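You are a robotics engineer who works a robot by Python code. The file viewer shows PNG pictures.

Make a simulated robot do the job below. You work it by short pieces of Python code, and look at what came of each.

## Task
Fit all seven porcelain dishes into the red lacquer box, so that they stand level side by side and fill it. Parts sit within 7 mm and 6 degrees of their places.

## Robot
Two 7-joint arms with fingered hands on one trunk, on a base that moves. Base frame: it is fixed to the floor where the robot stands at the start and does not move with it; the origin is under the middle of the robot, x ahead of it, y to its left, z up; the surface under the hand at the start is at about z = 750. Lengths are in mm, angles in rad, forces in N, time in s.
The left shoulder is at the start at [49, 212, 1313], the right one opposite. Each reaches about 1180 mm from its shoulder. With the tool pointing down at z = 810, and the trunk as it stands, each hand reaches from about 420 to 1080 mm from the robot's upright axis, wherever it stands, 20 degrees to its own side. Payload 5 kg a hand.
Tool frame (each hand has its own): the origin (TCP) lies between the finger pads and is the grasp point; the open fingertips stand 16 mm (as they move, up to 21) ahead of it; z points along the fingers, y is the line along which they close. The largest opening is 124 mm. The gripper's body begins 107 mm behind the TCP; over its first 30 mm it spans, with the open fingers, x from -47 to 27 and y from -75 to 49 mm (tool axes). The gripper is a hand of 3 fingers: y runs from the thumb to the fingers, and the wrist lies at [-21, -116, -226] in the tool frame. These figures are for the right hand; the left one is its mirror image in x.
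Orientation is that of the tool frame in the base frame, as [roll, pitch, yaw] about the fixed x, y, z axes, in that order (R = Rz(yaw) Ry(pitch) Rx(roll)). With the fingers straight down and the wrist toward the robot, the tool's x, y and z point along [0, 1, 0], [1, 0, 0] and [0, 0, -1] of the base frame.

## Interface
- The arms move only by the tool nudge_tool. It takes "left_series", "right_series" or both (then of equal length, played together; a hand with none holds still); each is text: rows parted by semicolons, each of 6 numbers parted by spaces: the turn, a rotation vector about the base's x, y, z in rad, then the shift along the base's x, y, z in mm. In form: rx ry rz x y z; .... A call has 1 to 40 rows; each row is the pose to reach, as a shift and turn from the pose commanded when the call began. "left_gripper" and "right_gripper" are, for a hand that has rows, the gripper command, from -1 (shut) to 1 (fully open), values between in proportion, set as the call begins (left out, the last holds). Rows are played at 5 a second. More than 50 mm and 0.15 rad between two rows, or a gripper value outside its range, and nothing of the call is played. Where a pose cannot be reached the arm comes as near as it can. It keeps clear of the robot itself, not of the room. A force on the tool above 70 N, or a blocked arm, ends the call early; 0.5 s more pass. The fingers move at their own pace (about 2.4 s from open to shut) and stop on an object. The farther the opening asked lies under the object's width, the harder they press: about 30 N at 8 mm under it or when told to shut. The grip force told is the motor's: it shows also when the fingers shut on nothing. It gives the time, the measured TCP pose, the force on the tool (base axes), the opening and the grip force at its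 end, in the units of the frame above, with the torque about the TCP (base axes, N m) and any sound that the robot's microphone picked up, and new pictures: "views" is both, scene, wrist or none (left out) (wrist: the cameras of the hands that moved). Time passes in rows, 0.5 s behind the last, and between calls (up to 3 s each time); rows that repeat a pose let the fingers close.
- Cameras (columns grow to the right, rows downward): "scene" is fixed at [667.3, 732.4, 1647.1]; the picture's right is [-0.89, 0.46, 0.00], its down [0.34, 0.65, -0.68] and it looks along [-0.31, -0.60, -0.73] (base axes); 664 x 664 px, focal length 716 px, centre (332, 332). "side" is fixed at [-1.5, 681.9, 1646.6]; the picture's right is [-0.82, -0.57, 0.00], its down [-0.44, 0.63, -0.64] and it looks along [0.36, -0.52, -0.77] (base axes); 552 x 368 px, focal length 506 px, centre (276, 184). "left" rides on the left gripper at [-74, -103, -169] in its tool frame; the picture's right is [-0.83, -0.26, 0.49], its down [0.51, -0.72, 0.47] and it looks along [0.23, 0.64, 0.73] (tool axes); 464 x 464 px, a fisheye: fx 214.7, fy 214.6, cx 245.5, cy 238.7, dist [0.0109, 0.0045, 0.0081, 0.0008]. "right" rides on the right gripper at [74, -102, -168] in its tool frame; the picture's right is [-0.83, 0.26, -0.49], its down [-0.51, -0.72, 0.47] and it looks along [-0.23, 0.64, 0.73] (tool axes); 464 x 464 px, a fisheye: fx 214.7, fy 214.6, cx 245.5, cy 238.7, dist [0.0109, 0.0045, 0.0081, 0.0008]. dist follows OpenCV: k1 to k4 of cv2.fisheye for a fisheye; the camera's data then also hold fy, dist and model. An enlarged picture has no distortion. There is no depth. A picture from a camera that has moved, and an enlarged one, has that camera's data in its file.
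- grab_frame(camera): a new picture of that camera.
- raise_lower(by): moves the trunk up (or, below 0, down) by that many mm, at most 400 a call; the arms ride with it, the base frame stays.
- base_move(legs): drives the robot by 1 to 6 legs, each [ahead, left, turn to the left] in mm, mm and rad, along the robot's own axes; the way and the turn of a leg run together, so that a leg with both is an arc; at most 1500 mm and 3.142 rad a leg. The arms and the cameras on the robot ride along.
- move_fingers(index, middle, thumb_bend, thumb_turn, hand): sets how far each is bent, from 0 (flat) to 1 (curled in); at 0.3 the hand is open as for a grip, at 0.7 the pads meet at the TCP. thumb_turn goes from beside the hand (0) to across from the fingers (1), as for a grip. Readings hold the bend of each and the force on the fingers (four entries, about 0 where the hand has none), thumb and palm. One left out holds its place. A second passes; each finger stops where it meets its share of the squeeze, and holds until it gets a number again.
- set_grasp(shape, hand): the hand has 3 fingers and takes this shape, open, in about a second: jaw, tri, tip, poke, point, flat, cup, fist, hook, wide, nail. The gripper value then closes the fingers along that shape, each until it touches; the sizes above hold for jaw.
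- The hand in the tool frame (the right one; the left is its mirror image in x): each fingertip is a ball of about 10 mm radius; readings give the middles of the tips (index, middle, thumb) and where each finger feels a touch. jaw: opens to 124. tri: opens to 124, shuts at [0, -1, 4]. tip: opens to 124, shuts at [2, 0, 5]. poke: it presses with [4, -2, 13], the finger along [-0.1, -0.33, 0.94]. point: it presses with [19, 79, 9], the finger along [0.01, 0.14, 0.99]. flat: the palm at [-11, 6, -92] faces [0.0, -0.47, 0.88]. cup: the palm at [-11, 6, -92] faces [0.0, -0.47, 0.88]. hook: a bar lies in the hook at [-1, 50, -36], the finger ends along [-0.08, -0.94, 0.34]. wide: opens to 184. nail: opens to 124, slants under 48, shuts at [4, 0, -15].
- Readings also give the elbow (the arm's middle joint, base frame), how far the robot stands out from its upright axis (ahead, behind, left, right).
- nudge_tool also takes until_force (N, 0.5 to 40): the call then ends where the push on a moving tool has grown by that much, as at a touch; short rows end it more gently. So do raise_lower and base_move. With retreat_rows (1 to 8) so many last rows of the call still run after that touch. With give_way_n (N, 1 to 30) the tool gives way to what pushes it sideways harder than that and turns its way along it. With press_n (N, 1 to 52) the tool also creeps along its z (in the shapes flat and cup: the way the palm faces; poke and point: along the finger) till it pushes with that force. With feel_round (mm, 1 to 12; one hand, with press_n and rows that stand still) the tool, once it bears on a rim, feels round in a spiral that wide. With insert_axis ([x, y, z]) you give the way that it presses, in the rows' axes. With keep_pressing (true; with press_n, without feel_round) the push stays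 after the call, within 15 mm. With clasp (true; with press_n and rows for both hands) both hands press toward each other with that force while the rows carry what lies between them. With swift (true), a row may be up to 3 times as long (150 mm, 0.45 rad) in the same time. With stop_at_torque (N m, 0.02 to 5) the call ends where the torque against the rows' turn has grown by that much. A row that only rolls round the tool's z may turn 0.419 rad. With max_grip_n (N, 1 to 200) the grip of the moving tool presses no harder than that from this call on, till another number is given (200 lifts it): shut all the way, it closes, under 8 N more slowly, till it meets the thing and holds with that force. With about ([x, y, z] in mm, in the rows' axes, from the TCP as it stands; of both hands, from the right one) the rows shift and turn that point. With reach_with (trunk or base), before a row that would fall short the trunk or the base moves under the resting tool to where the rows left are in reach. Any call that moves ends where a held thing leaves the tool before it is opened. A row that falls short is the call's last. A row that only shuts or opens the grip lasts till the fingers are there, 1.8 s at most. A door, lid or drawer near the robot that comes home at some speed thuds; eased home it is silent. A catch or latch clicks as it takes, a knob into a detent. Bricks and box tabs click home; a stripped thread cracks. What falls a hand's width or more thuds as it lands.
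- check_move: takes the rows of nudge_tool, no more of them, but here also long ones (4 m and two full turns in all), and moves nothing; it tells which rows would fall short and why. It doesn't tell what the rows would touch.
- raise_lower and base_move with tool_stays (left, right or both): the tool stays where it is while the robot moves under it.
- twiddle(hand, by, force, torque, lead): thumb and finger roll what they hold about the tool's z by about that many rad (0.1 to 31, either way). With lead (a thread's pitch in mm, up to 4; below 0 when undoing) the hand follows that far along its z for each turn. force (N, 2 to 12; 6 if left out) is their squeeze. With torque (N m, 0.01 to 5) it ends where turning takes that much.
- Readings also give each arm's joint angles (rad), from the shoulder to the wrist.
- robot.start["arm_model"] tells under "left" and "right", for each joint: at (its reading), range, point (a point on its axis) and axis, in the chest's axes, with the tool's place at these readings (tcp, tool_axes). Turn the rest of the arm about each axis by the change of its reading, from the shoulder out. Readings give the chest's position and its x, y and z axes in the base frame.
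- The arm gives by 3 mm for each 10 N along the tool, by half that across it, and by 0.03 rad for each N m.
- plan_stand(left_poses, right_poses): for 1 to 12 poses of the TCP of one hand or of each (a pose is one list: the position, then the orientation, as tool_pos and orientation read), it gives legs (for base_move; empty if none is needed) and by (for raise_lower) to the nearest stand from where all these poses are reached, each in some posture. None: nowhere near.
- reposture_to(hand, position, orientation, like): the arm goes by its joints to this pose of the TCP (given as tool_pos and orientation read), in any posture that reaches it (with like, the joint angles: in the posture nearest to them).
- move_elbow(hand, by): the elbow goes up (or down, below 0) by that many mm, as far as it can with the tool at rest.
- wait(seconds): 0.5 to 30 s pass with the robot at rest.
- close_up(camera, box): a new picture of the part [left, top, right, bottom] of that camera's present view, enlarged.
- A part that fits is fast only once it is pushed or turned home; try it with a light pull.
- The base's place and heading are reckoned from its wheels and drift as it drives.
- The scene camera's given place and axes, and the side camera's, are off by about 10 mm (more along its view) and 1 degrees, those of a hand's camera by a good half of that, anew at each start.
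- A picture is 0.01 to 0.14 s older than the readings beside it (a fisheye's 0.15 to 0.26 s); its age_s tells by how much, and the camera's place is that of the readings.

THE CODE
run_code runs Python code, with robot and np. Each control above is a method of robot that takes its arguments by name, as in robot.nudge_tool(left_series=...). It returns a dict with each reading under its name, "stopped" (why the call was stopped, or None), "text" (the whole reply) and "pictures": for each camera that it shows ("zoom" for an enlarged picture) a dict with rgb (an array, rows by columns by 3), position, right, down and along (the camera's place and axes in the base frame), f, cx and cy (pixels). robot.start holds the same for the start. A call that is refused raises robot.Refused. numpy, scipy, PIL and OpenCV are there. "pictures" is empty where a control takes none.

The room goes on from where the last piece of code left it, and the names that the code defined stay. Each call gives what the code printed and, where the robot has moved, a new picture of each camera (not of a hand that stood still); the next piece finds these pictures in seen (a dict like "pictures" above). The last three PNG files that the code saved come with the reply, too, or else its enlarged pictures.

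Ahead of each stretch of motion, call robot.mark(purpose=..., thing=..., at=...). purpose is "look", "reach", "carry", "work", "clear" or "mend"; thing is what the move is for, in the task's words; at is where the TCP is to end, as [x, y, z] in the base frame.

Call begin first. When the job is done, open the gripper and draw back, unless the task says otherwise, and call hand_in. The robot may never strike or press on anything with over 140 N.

Request:
begin()

```text
The code runs in /workdir/runs/start0.
t: 0.0
left_tool_pos: [560.2, 610.6, 970.2]
left_orientation: [3.14, 0.0, 1.571]
left_force: [0.3, -0.7, 0.2]
left_moment: [-0.01, -0.02, 0.01]
left_gripper_width: 123.6
left_gripper_force: 0.1
left_shape: jaw
left_bend: [0.3, 0.3, 0.3, 0.97]
left_finger forces: [0.0, 0.0, 0.1, 0.1, 0.0, 0.0]
left_fingertips: [[-8.5, 71.2, 3.7], [16.0, 70.5, 5.3], [-0.2, -71.6, 1.5]]
left_joint angles: [0.239, 0.834, 0.506, 1.915, 0.951, -1.426, -0.056]
left_elbow: [47.4, 577.6, 1005.4]
right_tool_pos: [677.4, 44.0, 1002.3]
right_orientation: [-3.141, -0.001, 1.57]
right_force: [0.1, -0.7, 0.9]
right_moment: [-0.01, -0.01, 0.01]
right_gripper_width: 123.6
right_gripper_force: 0.1
right_shape: jaw
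right_bend: [0.3, 0.3, 0.3, 0.97]
right_finger forces: [0.0, 0.0, 0.0, 0.1, 0.1, 0.1]
right_fingertips: [[9.1, 71.1, 3.7], [-16.1, 72.4, 5.1], [-0.2, -72.3, 2.0]]
right_joint angles: [1.07, 0.23, -0.777, 1.969, 0.232, -1.859, 0.846]
right_elbow: [383.0, -295.6, 981.0]
trunk travel left (down, up): [-500.0, 63.0]
robot x, y, heading: [1.5, -1.0, -0.001]
stands out: [773.0, 260.0, 700.0, 380.0]
chest position: [29.9, 0.9, 1319.9]
chest axes: [[0.9425, 0.0, -0.3343], [0.0, 1.0, 0.0], [0.3343, 0.0, 0.9425]]
at 0 s; pictures: scene, right, left, side
```

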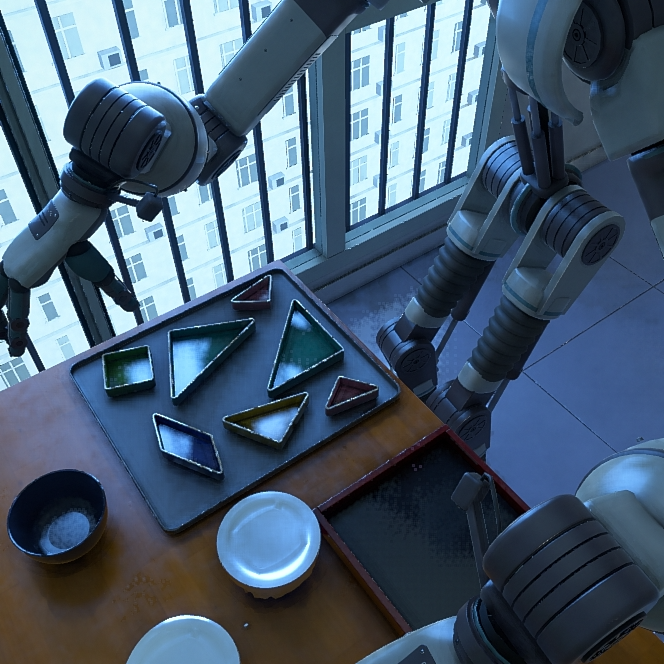

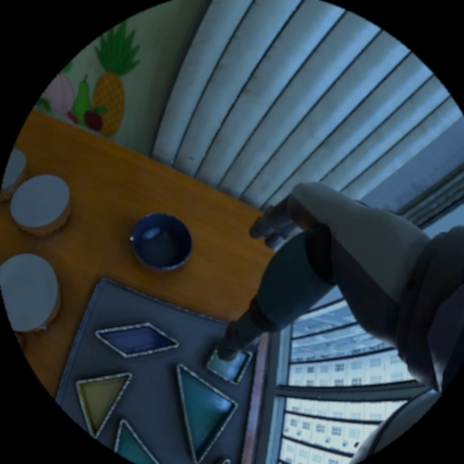

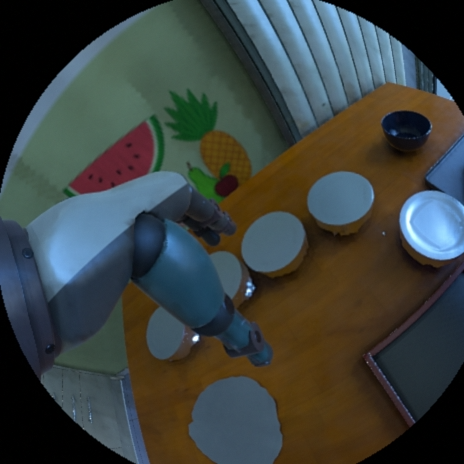

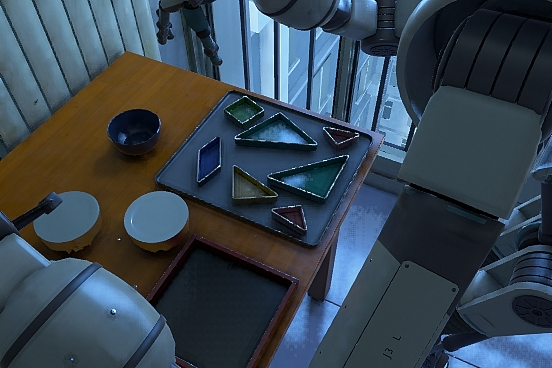

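```python
print(robot.start.keys())
for k,v in robot.start['pictures'].items():
    print(k,{a:(b if a!='rgb' else b.shape) for a,b in v.items()})
print(robot.start['arm_model'])
from PIL import Image
z1=robot.close_up(camera='scene',box=[60,250,410,600])
z2=robot.close_up(camera='side',box=[140,70,400,330])
z3=robot.close_up(camera='scene',box=[290,400,554,664])
for z in (z1,z2,z3):
    print({a:(b if a!='rgb' else b.shape) for a,b in z['pictures']['zoom'].items()})
```

```text
dict_keys(['stopped', 'text', 't', 'left_tool_pos', 'left_orientation', 'left_force', 'left_moment', 'left_gripper_width', 'left_gripper_force', 'left_shape', 'left_bend', 'left_finger forces', 'left_fingertips', 'left_joint angles', 'left_elbow', 'right_tool_pos', 'right_orientation', 'right_force', 'right_moment', 'right_gripper_width', 'right_gripper_force', 'right_shape', 'right_bend', 'right_finger forces', 'right_fingertips', 'right_joint angles', 'right_elbow', 'trunk travel left (down, up)', 'robot x, y, heading', 'stands out', 'chest position', 'chest axes', 'pictures', 'arm_model'])
scene {'position': array([ 667.3,  732.4, 1647.1]), 'right': array([-0.8872,  0.4615,  0.    ]), 'down': array([ 0.3388,  0.6513, -0.6789]), 'along': array([-0.3133, -0.6023, -0.7342]), 'f': 716.5, 'cx': 332.0, 'cy': 332.0, 'age_s': 0.053, 'rgb': (664, 664, 3)}
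right {'position': array([ 575.9,  118.2, 1171. ]), 'right': array([ 0.2614, -0.8304,  0.4921]), 'down': array([-0.7219, -0.5066, -0.4713]), 'along': array([ 0.6407, -0.2321, -0.7319]), 'f': 214.7, 'cx': 245.5, 'cy': 238.7, 'fy': 214.6, 'dist': array([0.0109, 0.0045, 0.0081, 0.0008]), 'model': 'fisheye', 'age_s': 0.222, 'rgb': (464, 464, 3)}
left {'position': array([ 456.8,  538.5, 1139.1]), 'right': array([-0.2617, -0.8299, -0.4929]), 'down': array([-0.7216,  0.5073, -0.4711]), 'along': array([ 0.641 ,  0.2323, -0.7315]), 'f': 214.7, 'cx': 245.5, 'cy': 238.7, 'fy': 214.6, 'dist': array([0.0109, 0.0045, 0.0081, 0.0008]), 'model': 'fisheye', 'age_s': 0.174, 'rgb': (464, 464, 3)}
side {'position': array([-1.5000e+00,  6.8190e+02,  1.6466e+03]), 'right': array([-0.8197, -0.5728,  0.    ]), 'down': array([-0.4416,  0.632 , -0.6368]), 'along': array([ 0.3648, -0.522 , -0.771 ]), 'f': 505.5, 'cx': 276.0, 'cy': 184.0, 'age_s': 0.087, 'rgb': (368, 552, 3)}
{'left': {'at': [0.23998, 0.83497, 0.50632, 1.91515, 0.95051, -1.42593, -0.05672], 'range': [[-1.15192, 2.96706], [-0.40143, 2.56563], [-2.56563, 2.56563], [0.03491, 2.51327], [-2.86234, 2.86234], [-2.00713, 2.00713], [-3.00197, 3.00197]], 'point': [[20.0, 127.9, 0.0], [20.0, 211.7, 0.0], [42.9, 318.1, -93.6], [123.7, 578.0, -291.9], [232.4, 615.0, -202.0], [432.2, 631.8, 21.6], [478.1, 631.8, -8.7]], 'axis': [[0.0, -1.0, 0.0], [0.9713, 0.0, 0.2377], [-0.1595, -0.7413, 0.652], [0.6252, -0.587, -0.5144], [-0.6653, -0.0561, -0.7445], [0.0313, -0.9984, 0.0473], [-0.8342, 0.0, 0.5514]], 'slides': [False, False, False, False, False, False, False], 'tcp': [616.7, 610.5, -152.2], 'tool_axes': [[0.0, 1.0, 0.0], [0.9424, 0.0, 0.3344], [0.3344, 0.0, -0.9424]]}, 'right': {'at': [1.07058, 0.23003, -0.77754, 1.96838, 0.2323, -1.8586, 0.84631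], 'range': [[-1.15192, 2.96706], [-0.40143, 2.56563], [-2.56563, 2.56563], [0.03491, 2.51327], [-2.86234, 2.86234], [-2.00713, 2.00713], [-3.00197, 3.00197]], 'point': [[20.0, -128.0, 0.0], [20.0, -211.7, 0.0], [142.6, -244.4, -67.0], [446.0, -296.2, -203.7], [497.1, -192.8, -114.5], [531.3, 22.8, 91.7], [577.1, 22.8, 61.3]], 'axis': [[0.0, -1.0, 0.0], [-0.4797, 0.0, -0.8775], [0.8544, -0.2279, -0.467], [0.1939, -0.6939, 0.6935], [0.1138, 0.718, 0.6867], [0.413, -0.6628, 0.6246], [0.8341, 0.0, -0.5516]], 'slides': [False, False, False, False, False, False, False], 'tcp': [715.8, 44.1, -82.2], 'tool_axes': [[0.0, 1.0, 0.0], [0.9425, 0.0, 0.3342], [0.3342, 0.0, -0.9425]]}}
{'position': array([ 667.3,  732.4, 1647.1]), 'right': array([-0.8872,  0.4615,  0.    ]), 'down': array([ 0.3388,  0.6513, -0.6789]), 'along': array([-0.3133, -0.6023, -0.7342]), 'f': 1359.3, 'cx': 516.0, 'cy': 155.6, 'age_s': 0.053, 'rgb': (664, 664, 3)}
{'position': array([-1.5000e+00,  6.8190e+02,  1.6466e+03]), 'right': array([-0.8197, -0.5728,  0.    ]), 'down': array([-0.4416,  0.632 , -0.6368]), 'along': array([ 0.3648, -0.522 , -0.771 ]), 'f': 715.5, 'cx': 284.5, 'cy': 161.4, 'age_s': 0.087, 'rgb': (368, 552, 3)}
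{'position': array([ 667.3,  732.4, 1647.1]), 'right': array([-0.8872,  0.4615,  0.    ]), 'down': array([ 0.3388,  0.6513, -0.6789]), 'along': array([-0.3133, -0.6023, -0.7342]), 'f': 1802.0, 'cx': 105.6, 'cy': -171.0, 'age_s': 0.053, 'rgb': (664, 664, 3)}
at 0 s; pictures: 002_zoom.png, 003_zoom.png, 004_zoom.png
```

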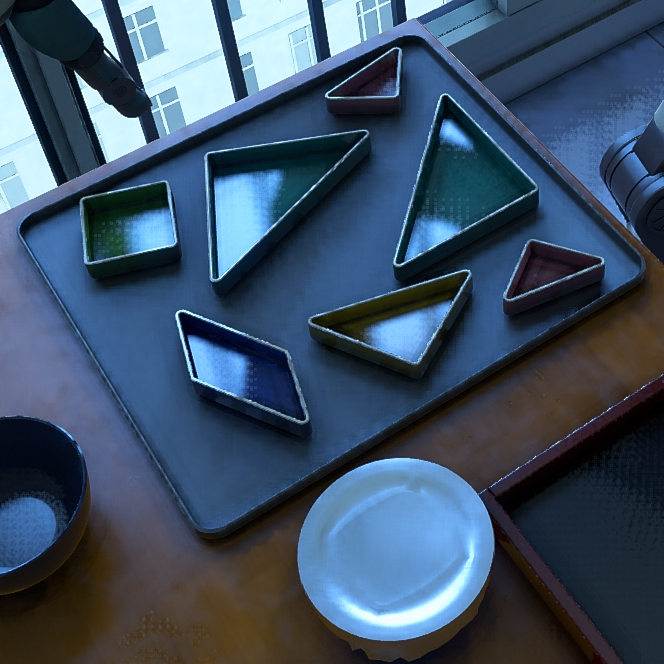

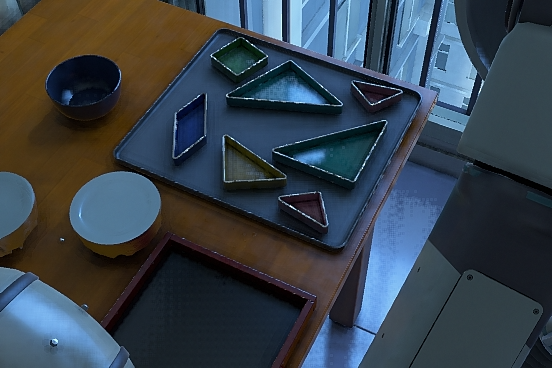

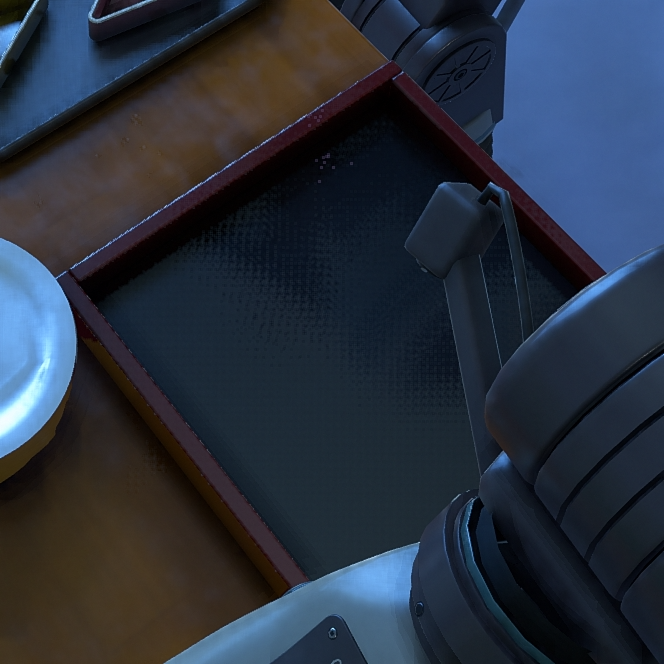

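```python
import cv2, os
from scipy.spatial.transform import Rotation as Rot
def camR(c):
    return np.array([c['right'],c['down'],c['along']],float)
def proj(c,P):
    P=np.asarray(P,float); q=(P-c['position'])@camR(c).T
    if c.get('model')=='fisheye':
        r=np.hypot(q[...,0],q[...,1]); th=np.arctan2(r,q[...,2]); k=c['dist']
        td=th*(1+k[0]*th**2+k[1]*th**4+k[2]*th**6+k[3]*th**8)
        s=td/np.maximum(r,1e-9)
        return np.stack([c['cx']+c['f']*q[...,0]*s,c['cy']+c['fy']*q[...,1]*s],-1)
    return np.stack([c['cx']+c['f']*q[...,0]/q[...,2],c['cy']+c['f']*q[...,1]/q[...,2]],-1)
def ray(c,uv):
    uv=np.asarray(uv,float)
    if c.get('model')=='fisheye':
        x=(uv[...,0]-c['cx'])/c['f']; y=(uv[...,1]-c['cy'])/c['fy']; td=np.hypot(x,y); th=td.copy(); k=c['dist']
        for _ in range(20):
            th=td/(1+k[0]*th**2+k[1]*th**4+k[2]*th**6+k[3]*th**8)
        s=np.sin(th)/np.maximum(td,1e-9)
        d=np.stack([x*s,y*s,np.cos(th)],-1)
    else:
        d=np.stack([(uv[...,0]-c['cx'])/c['f'],(uv[...,1]-c['cy'])/c['f'],np.ones(uv.shape[:-1])],-1)
    d=d@camR(c); return d/np.linalg.norm(d,axis=-1,keepdims=True)
def onz(c,uv,z):
    d=ray(c,uv); t=(z-c['position'][2])/d[...,2]
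    return c['position']+d*t[...,None]
def ortho(c,x0,x1,y0,y1,z,s=2.0):
    # image: up = +x, left = +y
    xs=np.arange(x1,x0,-1/s); ys=np.arange(y1,y0,-1/s)
    X,Y=np.meshgrid(xs,ys,indexing='ij')
    uv=proj(c,np.stack([X,Y,np.full_like(X,z)],-1)).astype(np.float32)
    return cv2.remap(c['rgb'],uv[...,0]-0.5,uv[...,1]-0.5,cv2.INTER_CUBIC)
def gam(im,g=0.6): return (255*(im/255.0)**g).astype(np.uint8)
def save(n,im): Image.fromarray(im).save(n)
def zoom(cam,box):
    return robot.close_up(camera=cam,box=list(box))['pictures']['zoom']
S0=robot.start['pictures']
a=ortho(S0['scene'],230,800,-150,650,775,1.4); b=ortho(S0['side'],230,800,-150,650,775,1.4)
save('o1.png',gam(a)); save('o2.png',gam(b))
save('o3.png',gam(ortho(S0['right'],230,800,-150,650,775,1.4)))
```

```text
at 0 s; pictures: o1.png, o2.png, o3.png
```

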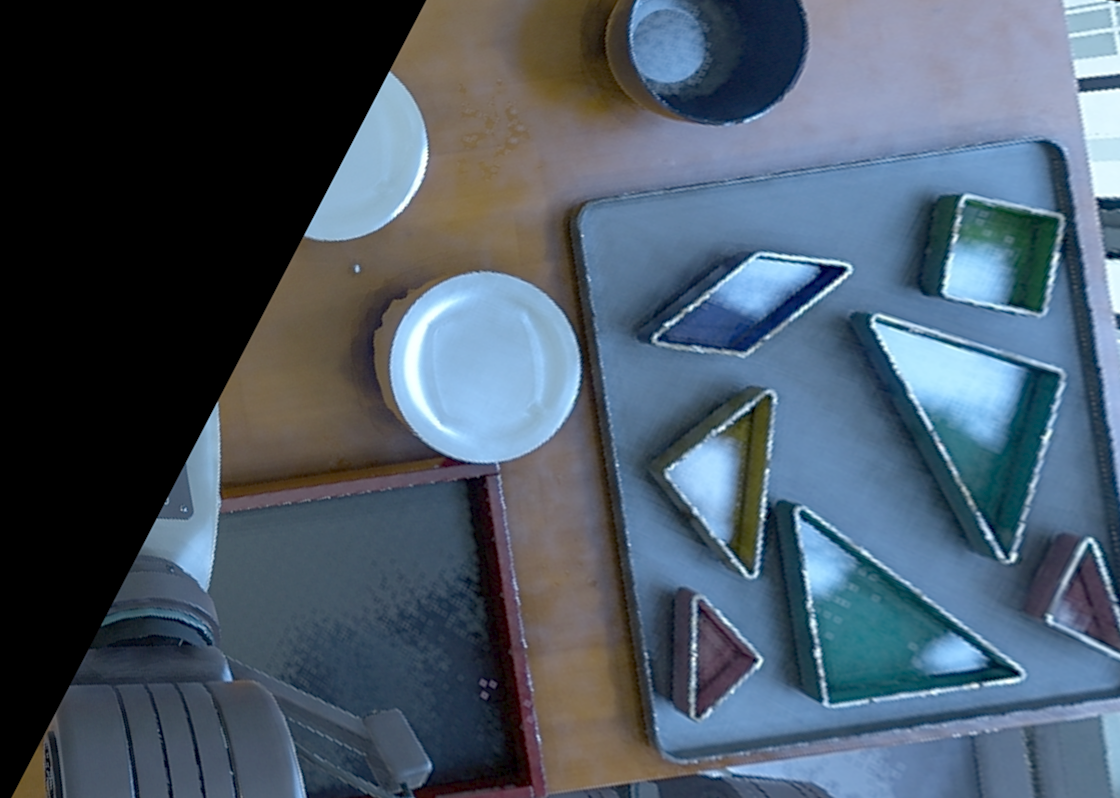

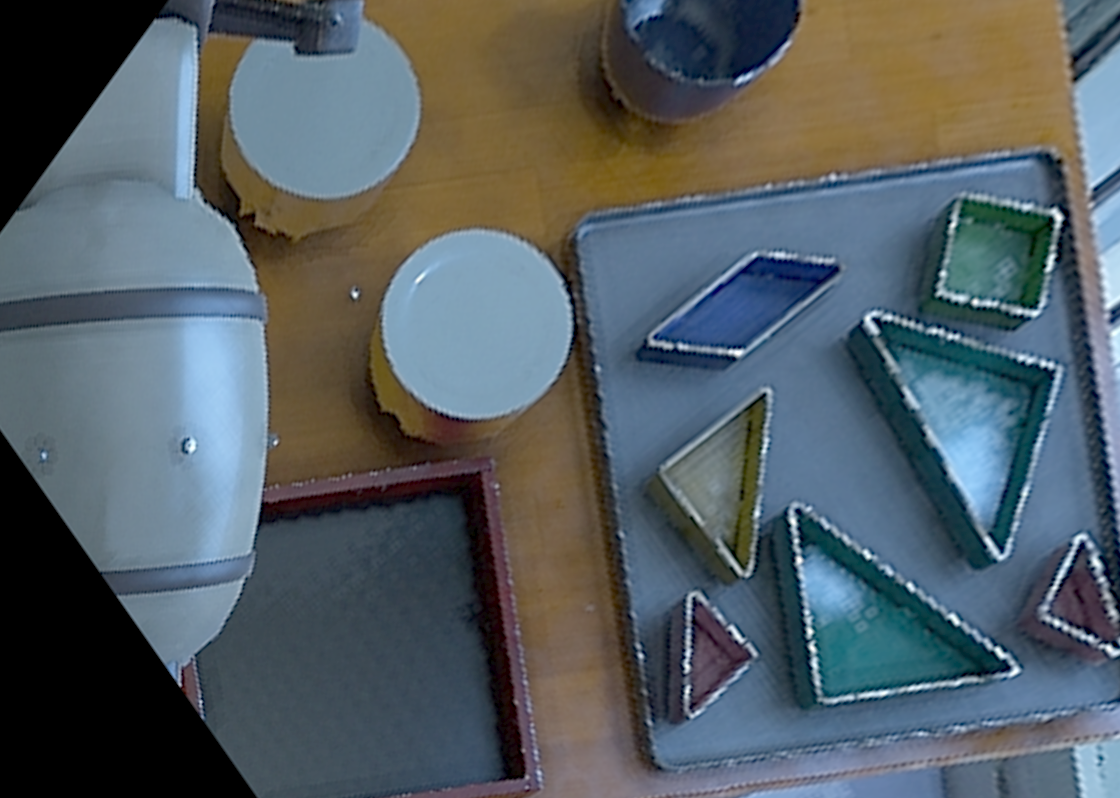

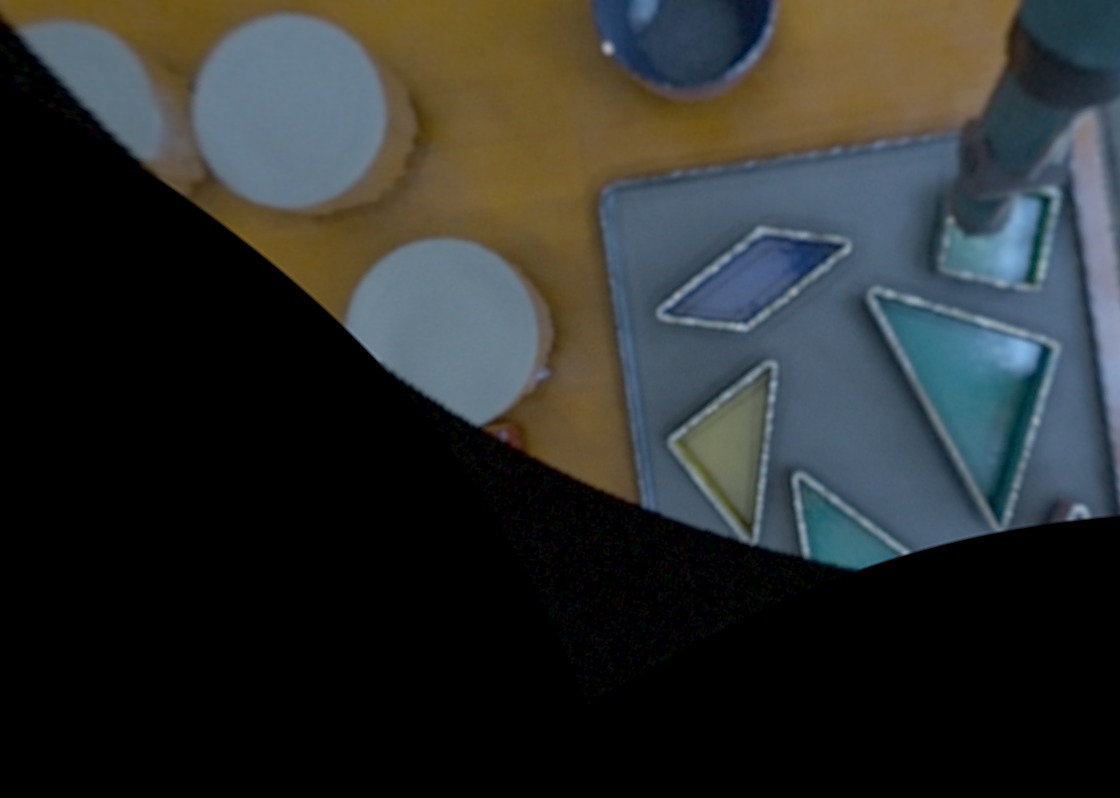

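```python
def mosaic(cam,box,k=5):
    base=S0[cam]; H,W=base['rgb'].shape[:2]
    l,t,r,b=box
    out=np.zeros((int((b-t)*k),int((r-l)*k),3),np.uint8)
    c=dict(base); c['f']=base['f']*k; c['cx']=(base['cx']-l)*k; c['cy']=(base['cy']-t)*k
    tw,th=W/k,H/k
    sw,sh=int(tw)-2,int(th)-2
    for y in range(t,b,sh):
        for x in range(l,r,sw):
            x0=min(x,W-int(tw)); y0=min(y,H-int(th))
            z=zoom(cam,[x0,y0,x0+int(tw),y0+int(th)])
            s=c['f']/z['f']
            # continuous coords: u_out = s*(u_z-cx_z)+cx_out ; pixel index = u-0.5
            M=np.array([[s,0,c['cx']-s*z['cx']+0.5*s-0.5],[0,s,c['cy']-s*z['cy']+0.5*s-0.5]])
            w=cv2.warpAffine(z['rgb'],M,out.shape[1::-1],flags=cv2.INTER_LINEAR,borderMode=cv2.BORDER_REPLICATE)
            m=cv2.warpAffine(np.ones(z['rgb'].shape[:2],np.uint8),M,out.shape[1::-1],flags=cv2.INTER_NEAREST)>0
            out[m]=w[m]
    c['rgb']=out; return c
import time
t0=time.time()
MS=mosaic('scene',[0,230,560,664],5)
MD=mosaic('side',[120,70,400,368],5)
print(time.time()-t0)
save('o1.png',gam(ortho(MS,230,720,-190,260,775,2.4))); save('o2.png',gam(ortho(MD,230,720,-190,260,775,2.4)))
```

```text
26.437366724014282
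at 0 s; pictures: o1.png, o2.png
```

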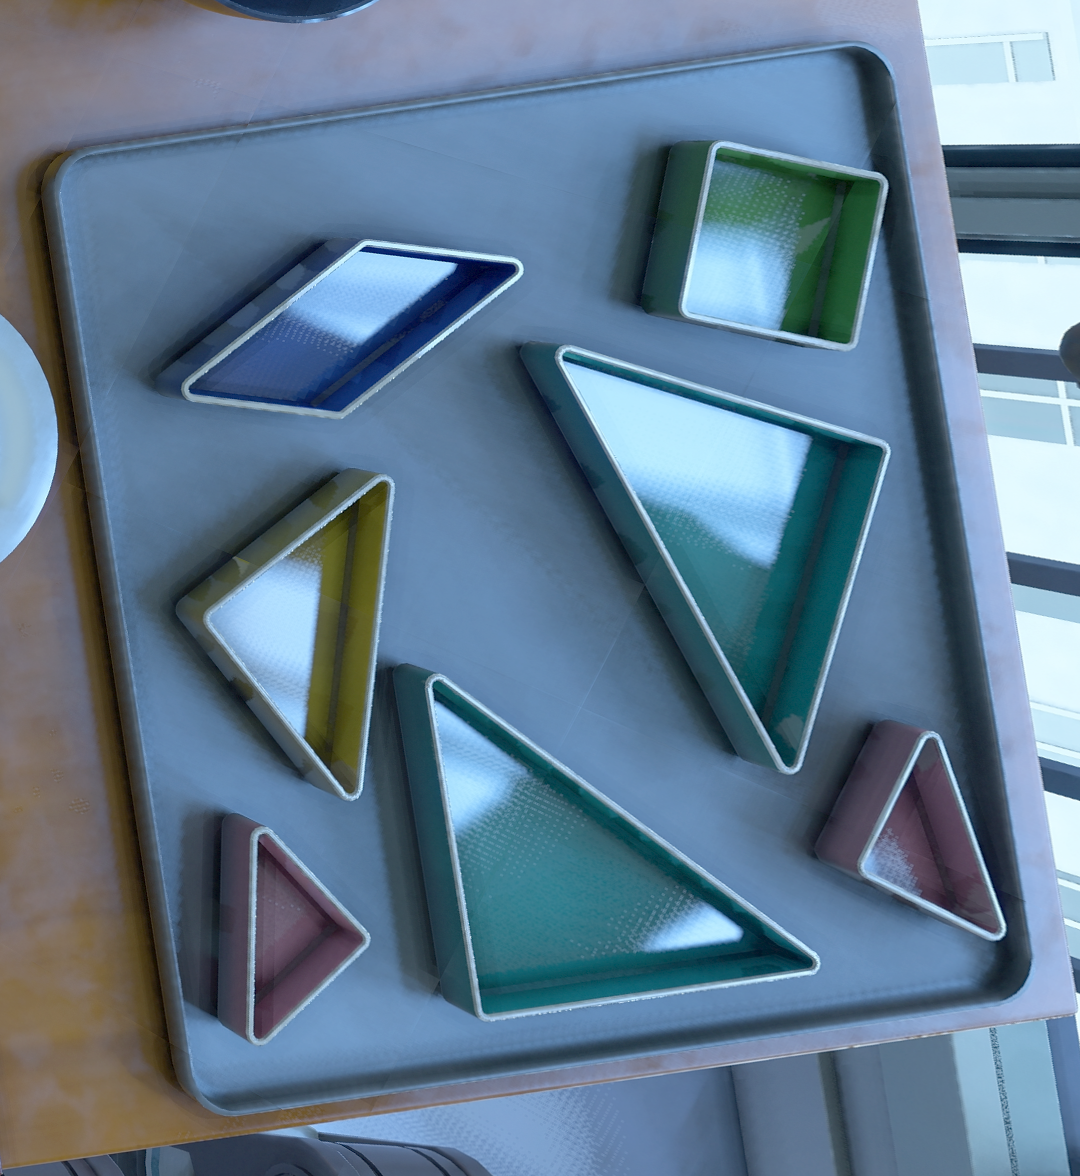

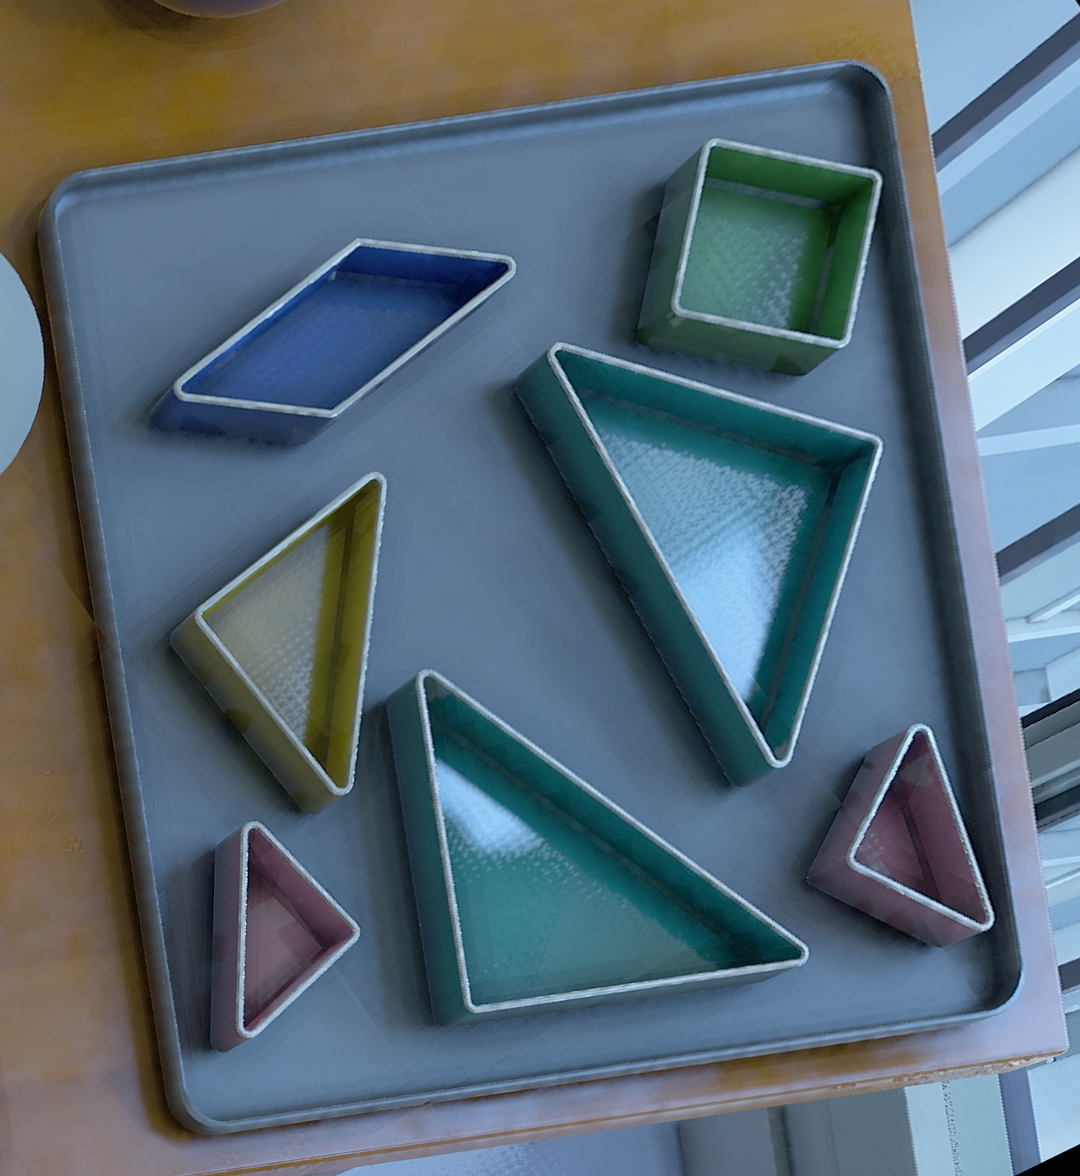

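```python
save('o1.png',gam(ortho(MS,190,520,230,560,775,3.0),0.5)); save('o2.png',gam(ortho(MD,190,520,230,560,775,3.0),0.5))
save('o3.png',gam(ortho(S0['left'],190,720,230,760,775,2.0),0.5))
```

```text
at 0 s; pictures: o1.png, o2.png, o3.png
```

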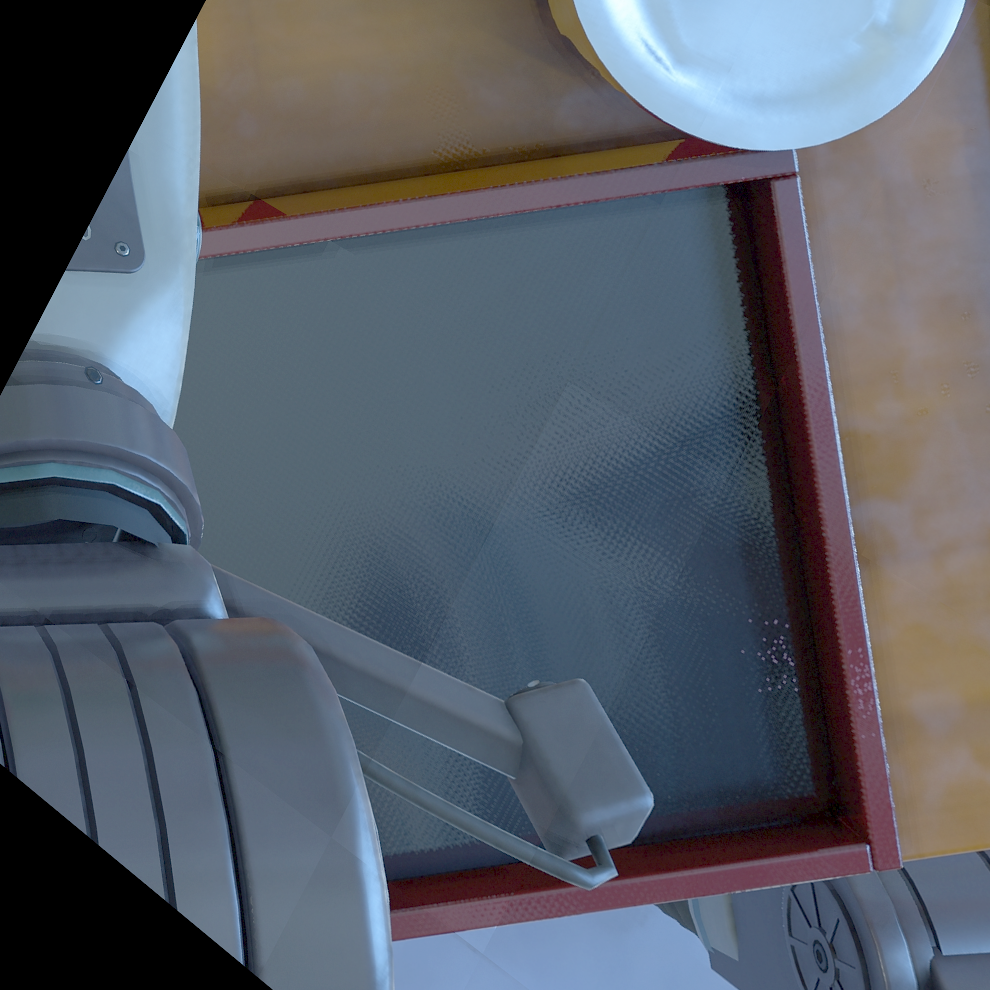

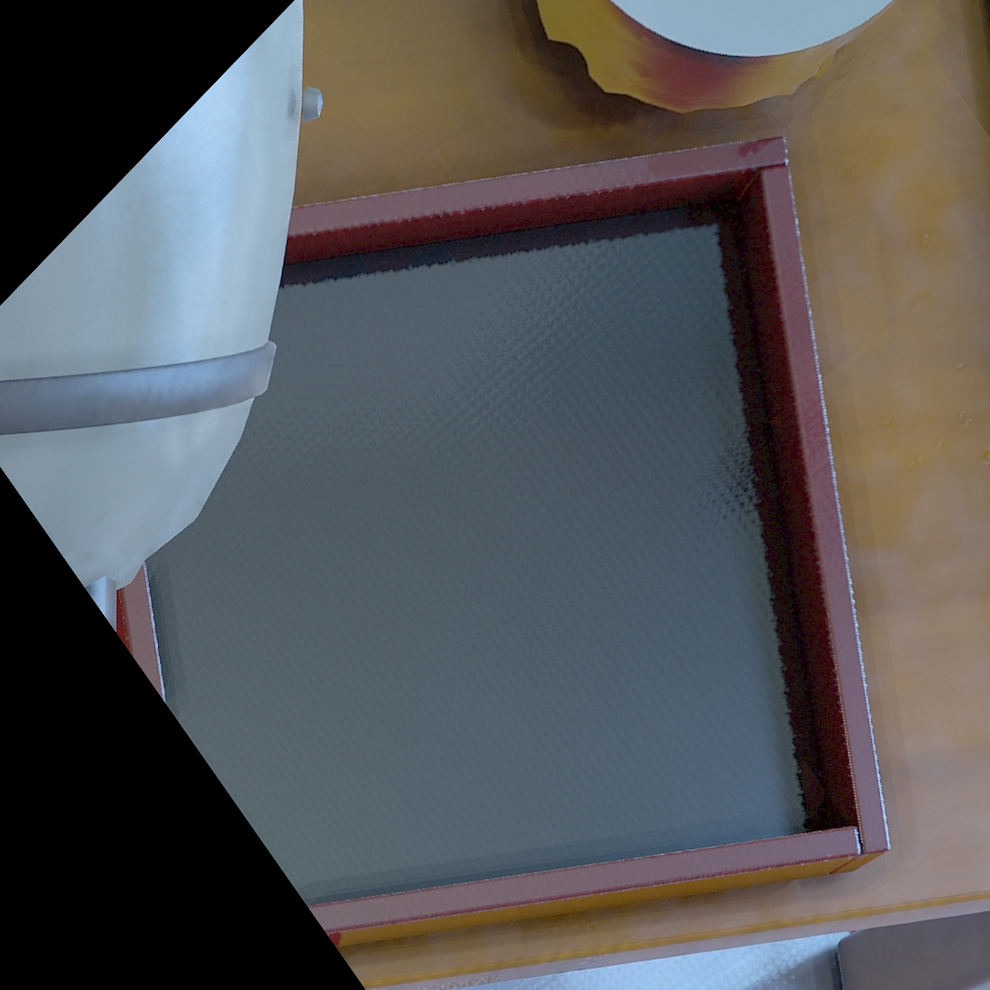

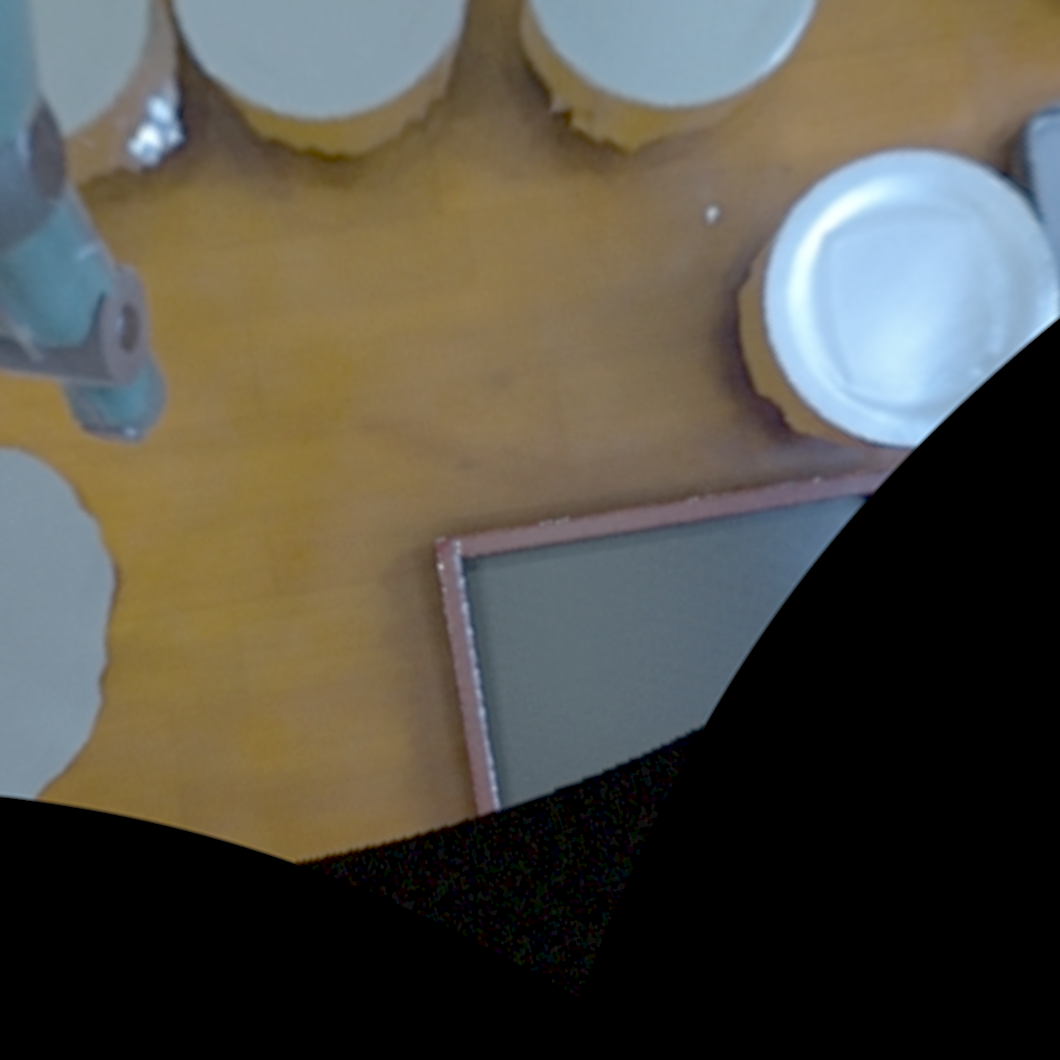

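```python
def crop(c,P,w,h,k=1):
    uv=proj(c,P); l=int(uv[0]-w/2); t=int(uv[1]-h/2); l=max(l,0); t=max(t,0)
    im=c['rgb'][t:t+h,l:l+w]
    return cv2.resize(im,None,fx=k,fy=k,interpolation=cv2.INTER_CUBIC),(l,t)
im,o=crop(MD,[300,200,770],520,420,2); print(o); save('o1.png',gam(im,0.5))
im,o=crop(MS,[620,-60,770],420,420,2); print(o); save('o2.png',gam(im,0.5))
z=zoom('scene',[0,190,180,370]); save('o3.png',gam(z['rgb'],0.5)); ZH=z
```

```text
(590, 653)
(429, 499)
at 0 s; pictures: o1.png, o2.png, o3.png
```

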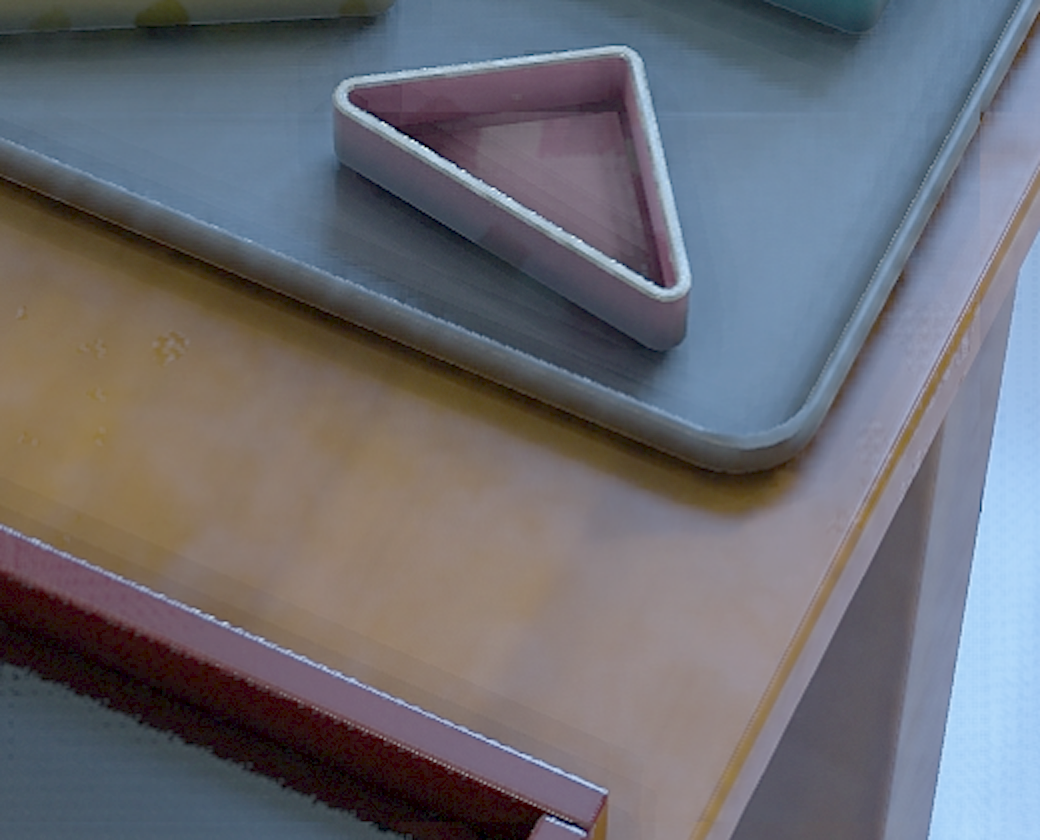

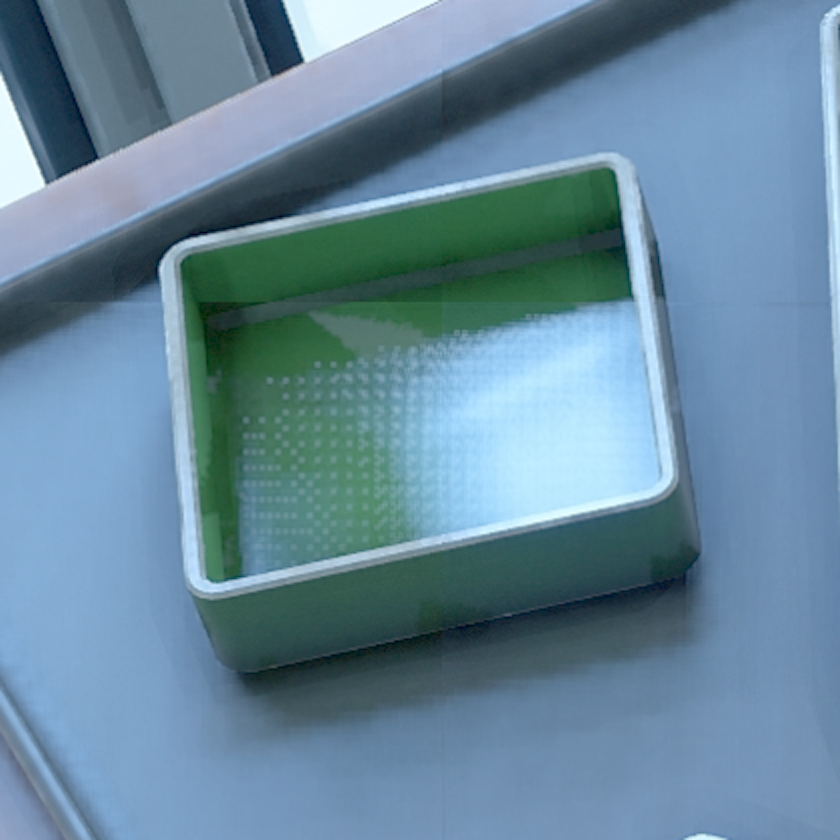

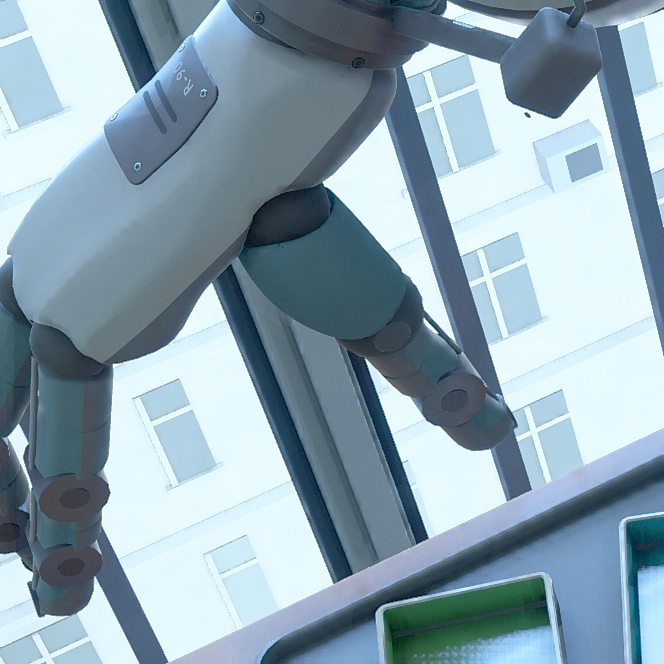

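```python
from scipy.ndimage import map_coordinates, gaussian_filter1d
from scipy.optimize import least_squares
def o2w(p): p=np.array(p,float); return np.stack([720-p[:,1]/2.4,260-p[:,0]/2.4],-1)
init={'scene':dict(sq=[(713,142),(887,177),(853,348),(680,313)],pa=[(363,241),(530,262),(343,416),(175,397)],bA=[(889,445),(555,343),(790,780)],bB=[(481,1019),(428,670),(828,968)],me=[(203,618),(393,470),(355,805)],sA=[(370,938),(256,822),(252,1050)],sB=[(859,872),(932,726),(1006,944)]),
'side':dict(sq=[(708,140),(882,175),(847,346),(673,311)],pa=[(357,241),(521,259),(335,414),(167,396)],bA=[(882,440),(548,342),(781,775)],bB=[(468,1010),(420,665),(814,958)],me=[(196,614),(384,468),(346,802)],sA=[(360,932),(246,818),(241,1043)],sB=[(848,859),(919,719),(995,934)])}
def samp(c,P):
    uv=proj(c,P)-0.5
    return np.stack([map_coordinates(c['rgb'][...,k].astype(np.float32) if 'fl' not in c else c['fl'][...,k],[uv[...,1],uv[...,0]],order=1,mode='constant') for k in range(3)],-1)
MS['fl']=MS['rgb'].astype(np.float32); MD['fl']=MD['rgb'].astype(np.float32)
def ridge_edge(c,A,B,rng=3.0,marg=9,step=3.0,w=1.3):
    # A,B 3D. returns 3D points on the ridge of whiteness
    A=np.array(A,float);B=np.array(B,float);Ln=np.linalg.norm(B-A);e=(B-A)/Ln;n=np.cross([0,0,1],e);n/=np.linalg.norm(n)
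    ts=np.arange(marg,Ln-marg,step); ds=np.arange(-rng-4,rng+4.01,0.1)
    P=A+ (ts[:,None,None,None]+np.linspace(-step/2,step/2,7)[None,:,None,None])*e+ds[None,None,:,None]*n
    v=samp(c,P).mean(1); g=(v[...,0]/255)**0.6
    dg=gaussian_filter1d(g,3,axis=1,order=1)
    k=int(w*10)
    sc=np.minimum(np.roll(dg,k,1),-np.roll(dg,-k,1))*1.0+0.25*(np.roll(dg,k,1)-np.roll(dg,-k,1))
    sc[:,np.abs(ds)>rng]=-1
    i=sc.argmax(1); out=[];wd=[];q=[]
    for j,ii in enumerate(i):
        lo=ii-k-7+np.argmax(dg[j,ii-k-7:ii-k+8]); hi=ii+k-7+np.argmin(dg[j,ii+k-7:ii+k+8])
        out.append(A+ts[j]*e+n*(ds[lo]+ds[hi])/2); wd.append(ds[hi]-ds[lo]); q.append(sc[j,ii])
    return np.array(out),np.array(wd),np.array(q)
def fitline(P):
    P=P[:,:2]; w=np.ones(len(P))
    for _ in range(10):
        m=(P*w[:,None]).sum(0)/w.sum(); u,s,vt=np.linalg.svd((P-m)*np.sqrt(w)[:,None]); n=vt[1]; r=(P-m)@n; w=1/(1+(r/0.25)**2)
    return m,n,r
def inter(l1,l2): return np.linalg.solve(np.array([l1[1],l2[1]]),[l1[0]@l1[1],l2[0]@l2[1]])
OBS={}; VV={}
for cn,c in (('scene',MS),('side',MD)):
    for d,p in init[cn].items():
        V=o2w(p)
        for it in range(2):
            ls=[];ws=[]
            for i in range(len(V)):
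                P,wd,q=ridge_edge(c,[*V[i],775],[*V[(i+1)%len(V)],775],rng=3 if it==0 else 1)
                l=fitline(P); ls.append(l); ws.append(np.median(wd)); OBS[cn,d,i]=proj(c,P[np.abs(l[2])<0.5])
            V=np.array([inter(ls[i-1],ls[i]) for i in range(len(V))])
        VV[cn,d]=V
        print(cn,d,np.round(V,1).tolist(),'len',np.round(np.linalg.norm(np.roll(V,-1,0)-V,axis=1),1),'w',np.round(ws,1),'rms',[round(float(np.std(l[2])),2) for l in ls])
```

```text
scene sq [[660.9, -37.0], [645.9, -109.0], [574.6, -95.0], [589.2, -23.9]] len [73.6 72.6 72.5 72.9] w [3.  3.3 2.5 3.2] rms [0.13, 0.38, 0.14, 0.15]
scene pa [[619.3, 108.8], [610.4, 38.3], [547.1, 118.2], [555.4, 188.8]] len [ 71.  101.9  71.1 102.4] w [2.7 3.1 3.1 3.1] rms [0.17, 0.11, 0.08, 0.05]
scene bA [[534.7, -110.1], [577.8, 32.0], [392.9, -69.7]] len [148.6 211.1 147.4] w [3.1 3.2 3.2] rms [0.19, 0.23, 0.19]
scene bB [[295.6, 60.2], [443.0, 83.5], [316.7, -86.0]] len [149.2 211.3 147.7] w [3.1 3.2 3. ] rms [0.1, 0.18, 0.11]
scene me [[463.0, 176.0], [526.4, 95.4], [382.4, 111.0]] len [102.6 144.9 103.6] w [2.7 1.7 2.2] rms [0.33, 0.06, 0.35]
scene sA [[328.4, 105.1], [381.0, 154.4], [280.2, 155.7]] len [ 72.1 100.7  69.8] w [2.2 3.  1.8] rms [0.03, 0.26, 0.28]
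scene sB [[357.9, -96.8], [419.8, -128.7], [325.3, -161.3]] len [ 69.6 100.   72.3] w [3.2 1.7 3.1] rms [0.23, 0.05, 0.2]
side sq [[661.6, -35.4], [646.8, -107.0], [575.9, -92.5], [590.5, -20.7]] len [73.1 72.4 73.2 72.6] w [3.3 2.1 3.3 2.1] rms [0.04, 0.04, 0.04, 0.33]
side pa [[619.4, 110.9], [611.3, 40.9], [547.5, 121.4], [555.8, 192.0]] len [ 70.5 102.7  71.1 103. ] w [3.2 2.8 3.3 3.1] rms [0.19, 0.09, 0.03, 0.09]
side bA [[536.3, -107.4], [578.6, 34.4], [394.8, -65.7]] len [148.  209.3 147.6] w [3.2 3.  1.9] rms [0.04, 0.3, 0.34]
side bB [[299.1, 65.1], [443.9, 86.0], [320.3, -81.2]] len [146.3 207.9 147.8] w [3.2 3.2 3. ] rms [0.29, 0.24, 0.05]
side me [[464.0, 179.1], [527.5, 98.9], [384.3, 115.1]] len [102.3 144.1 102.3] w [2.7 2.  2.9] rms [0.13, 0.06, 0.27]
side sA [[331.6, 109.3], [382.4, 157.5], [283.8, 160.2]] len [70.  98.6 69.9] w [1.8 2.  2.2] rms [0.15, 0.24, 0.07]
side sB [[360.9, -93.2], [423.4, -124.5], [329.3, -156.4]] len [69.9 99.4 70.7] w [1.9 1.7 3.2] rms [0.32, 0.19, 0.28]
at 0 s; pictures: none, as the robot has not moved
```

```python
im,o=crop(MD,[240,272,770],260,260,4); print(o); save('o1.png',gam(im,0.45))
im,o=crop(MS,[465,310,770],330,330,3); print(o); save('o2.png',gam(im,0.45))
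z=zoom('side',[130,0,265,90]); ZH2=z
im=cv2.resize(gam(z['rgb'],0.5),None,fx=2,fy=2,interpolation=cv2.INTER_CUBIC)
def pose(r,h): return np.array(r[h+'_tool_pos'],float),Rot.from_euler('xyz',r[h+'_orientation']).as_matrix()
p,Rm=pose(robot.start,'right')
for t in robot.start['right_fingertips']:
    uv=proj(z,p+Rm@np.array(t))*2; cv2.circle(im,(int(uv[0]),int(uv[1])),int(2*10*z['f']/1150),(255,0,0),1); print(uv)
save('o3.png',im)
```

```text
(745, 937)
(1437, 1282)
[238.52504206 318.88397622]
[300.70349483 276.80785841]
[676.50517099 485.28443701]
at 0 s; pictures: o1.png, o2.png, o3.png
```

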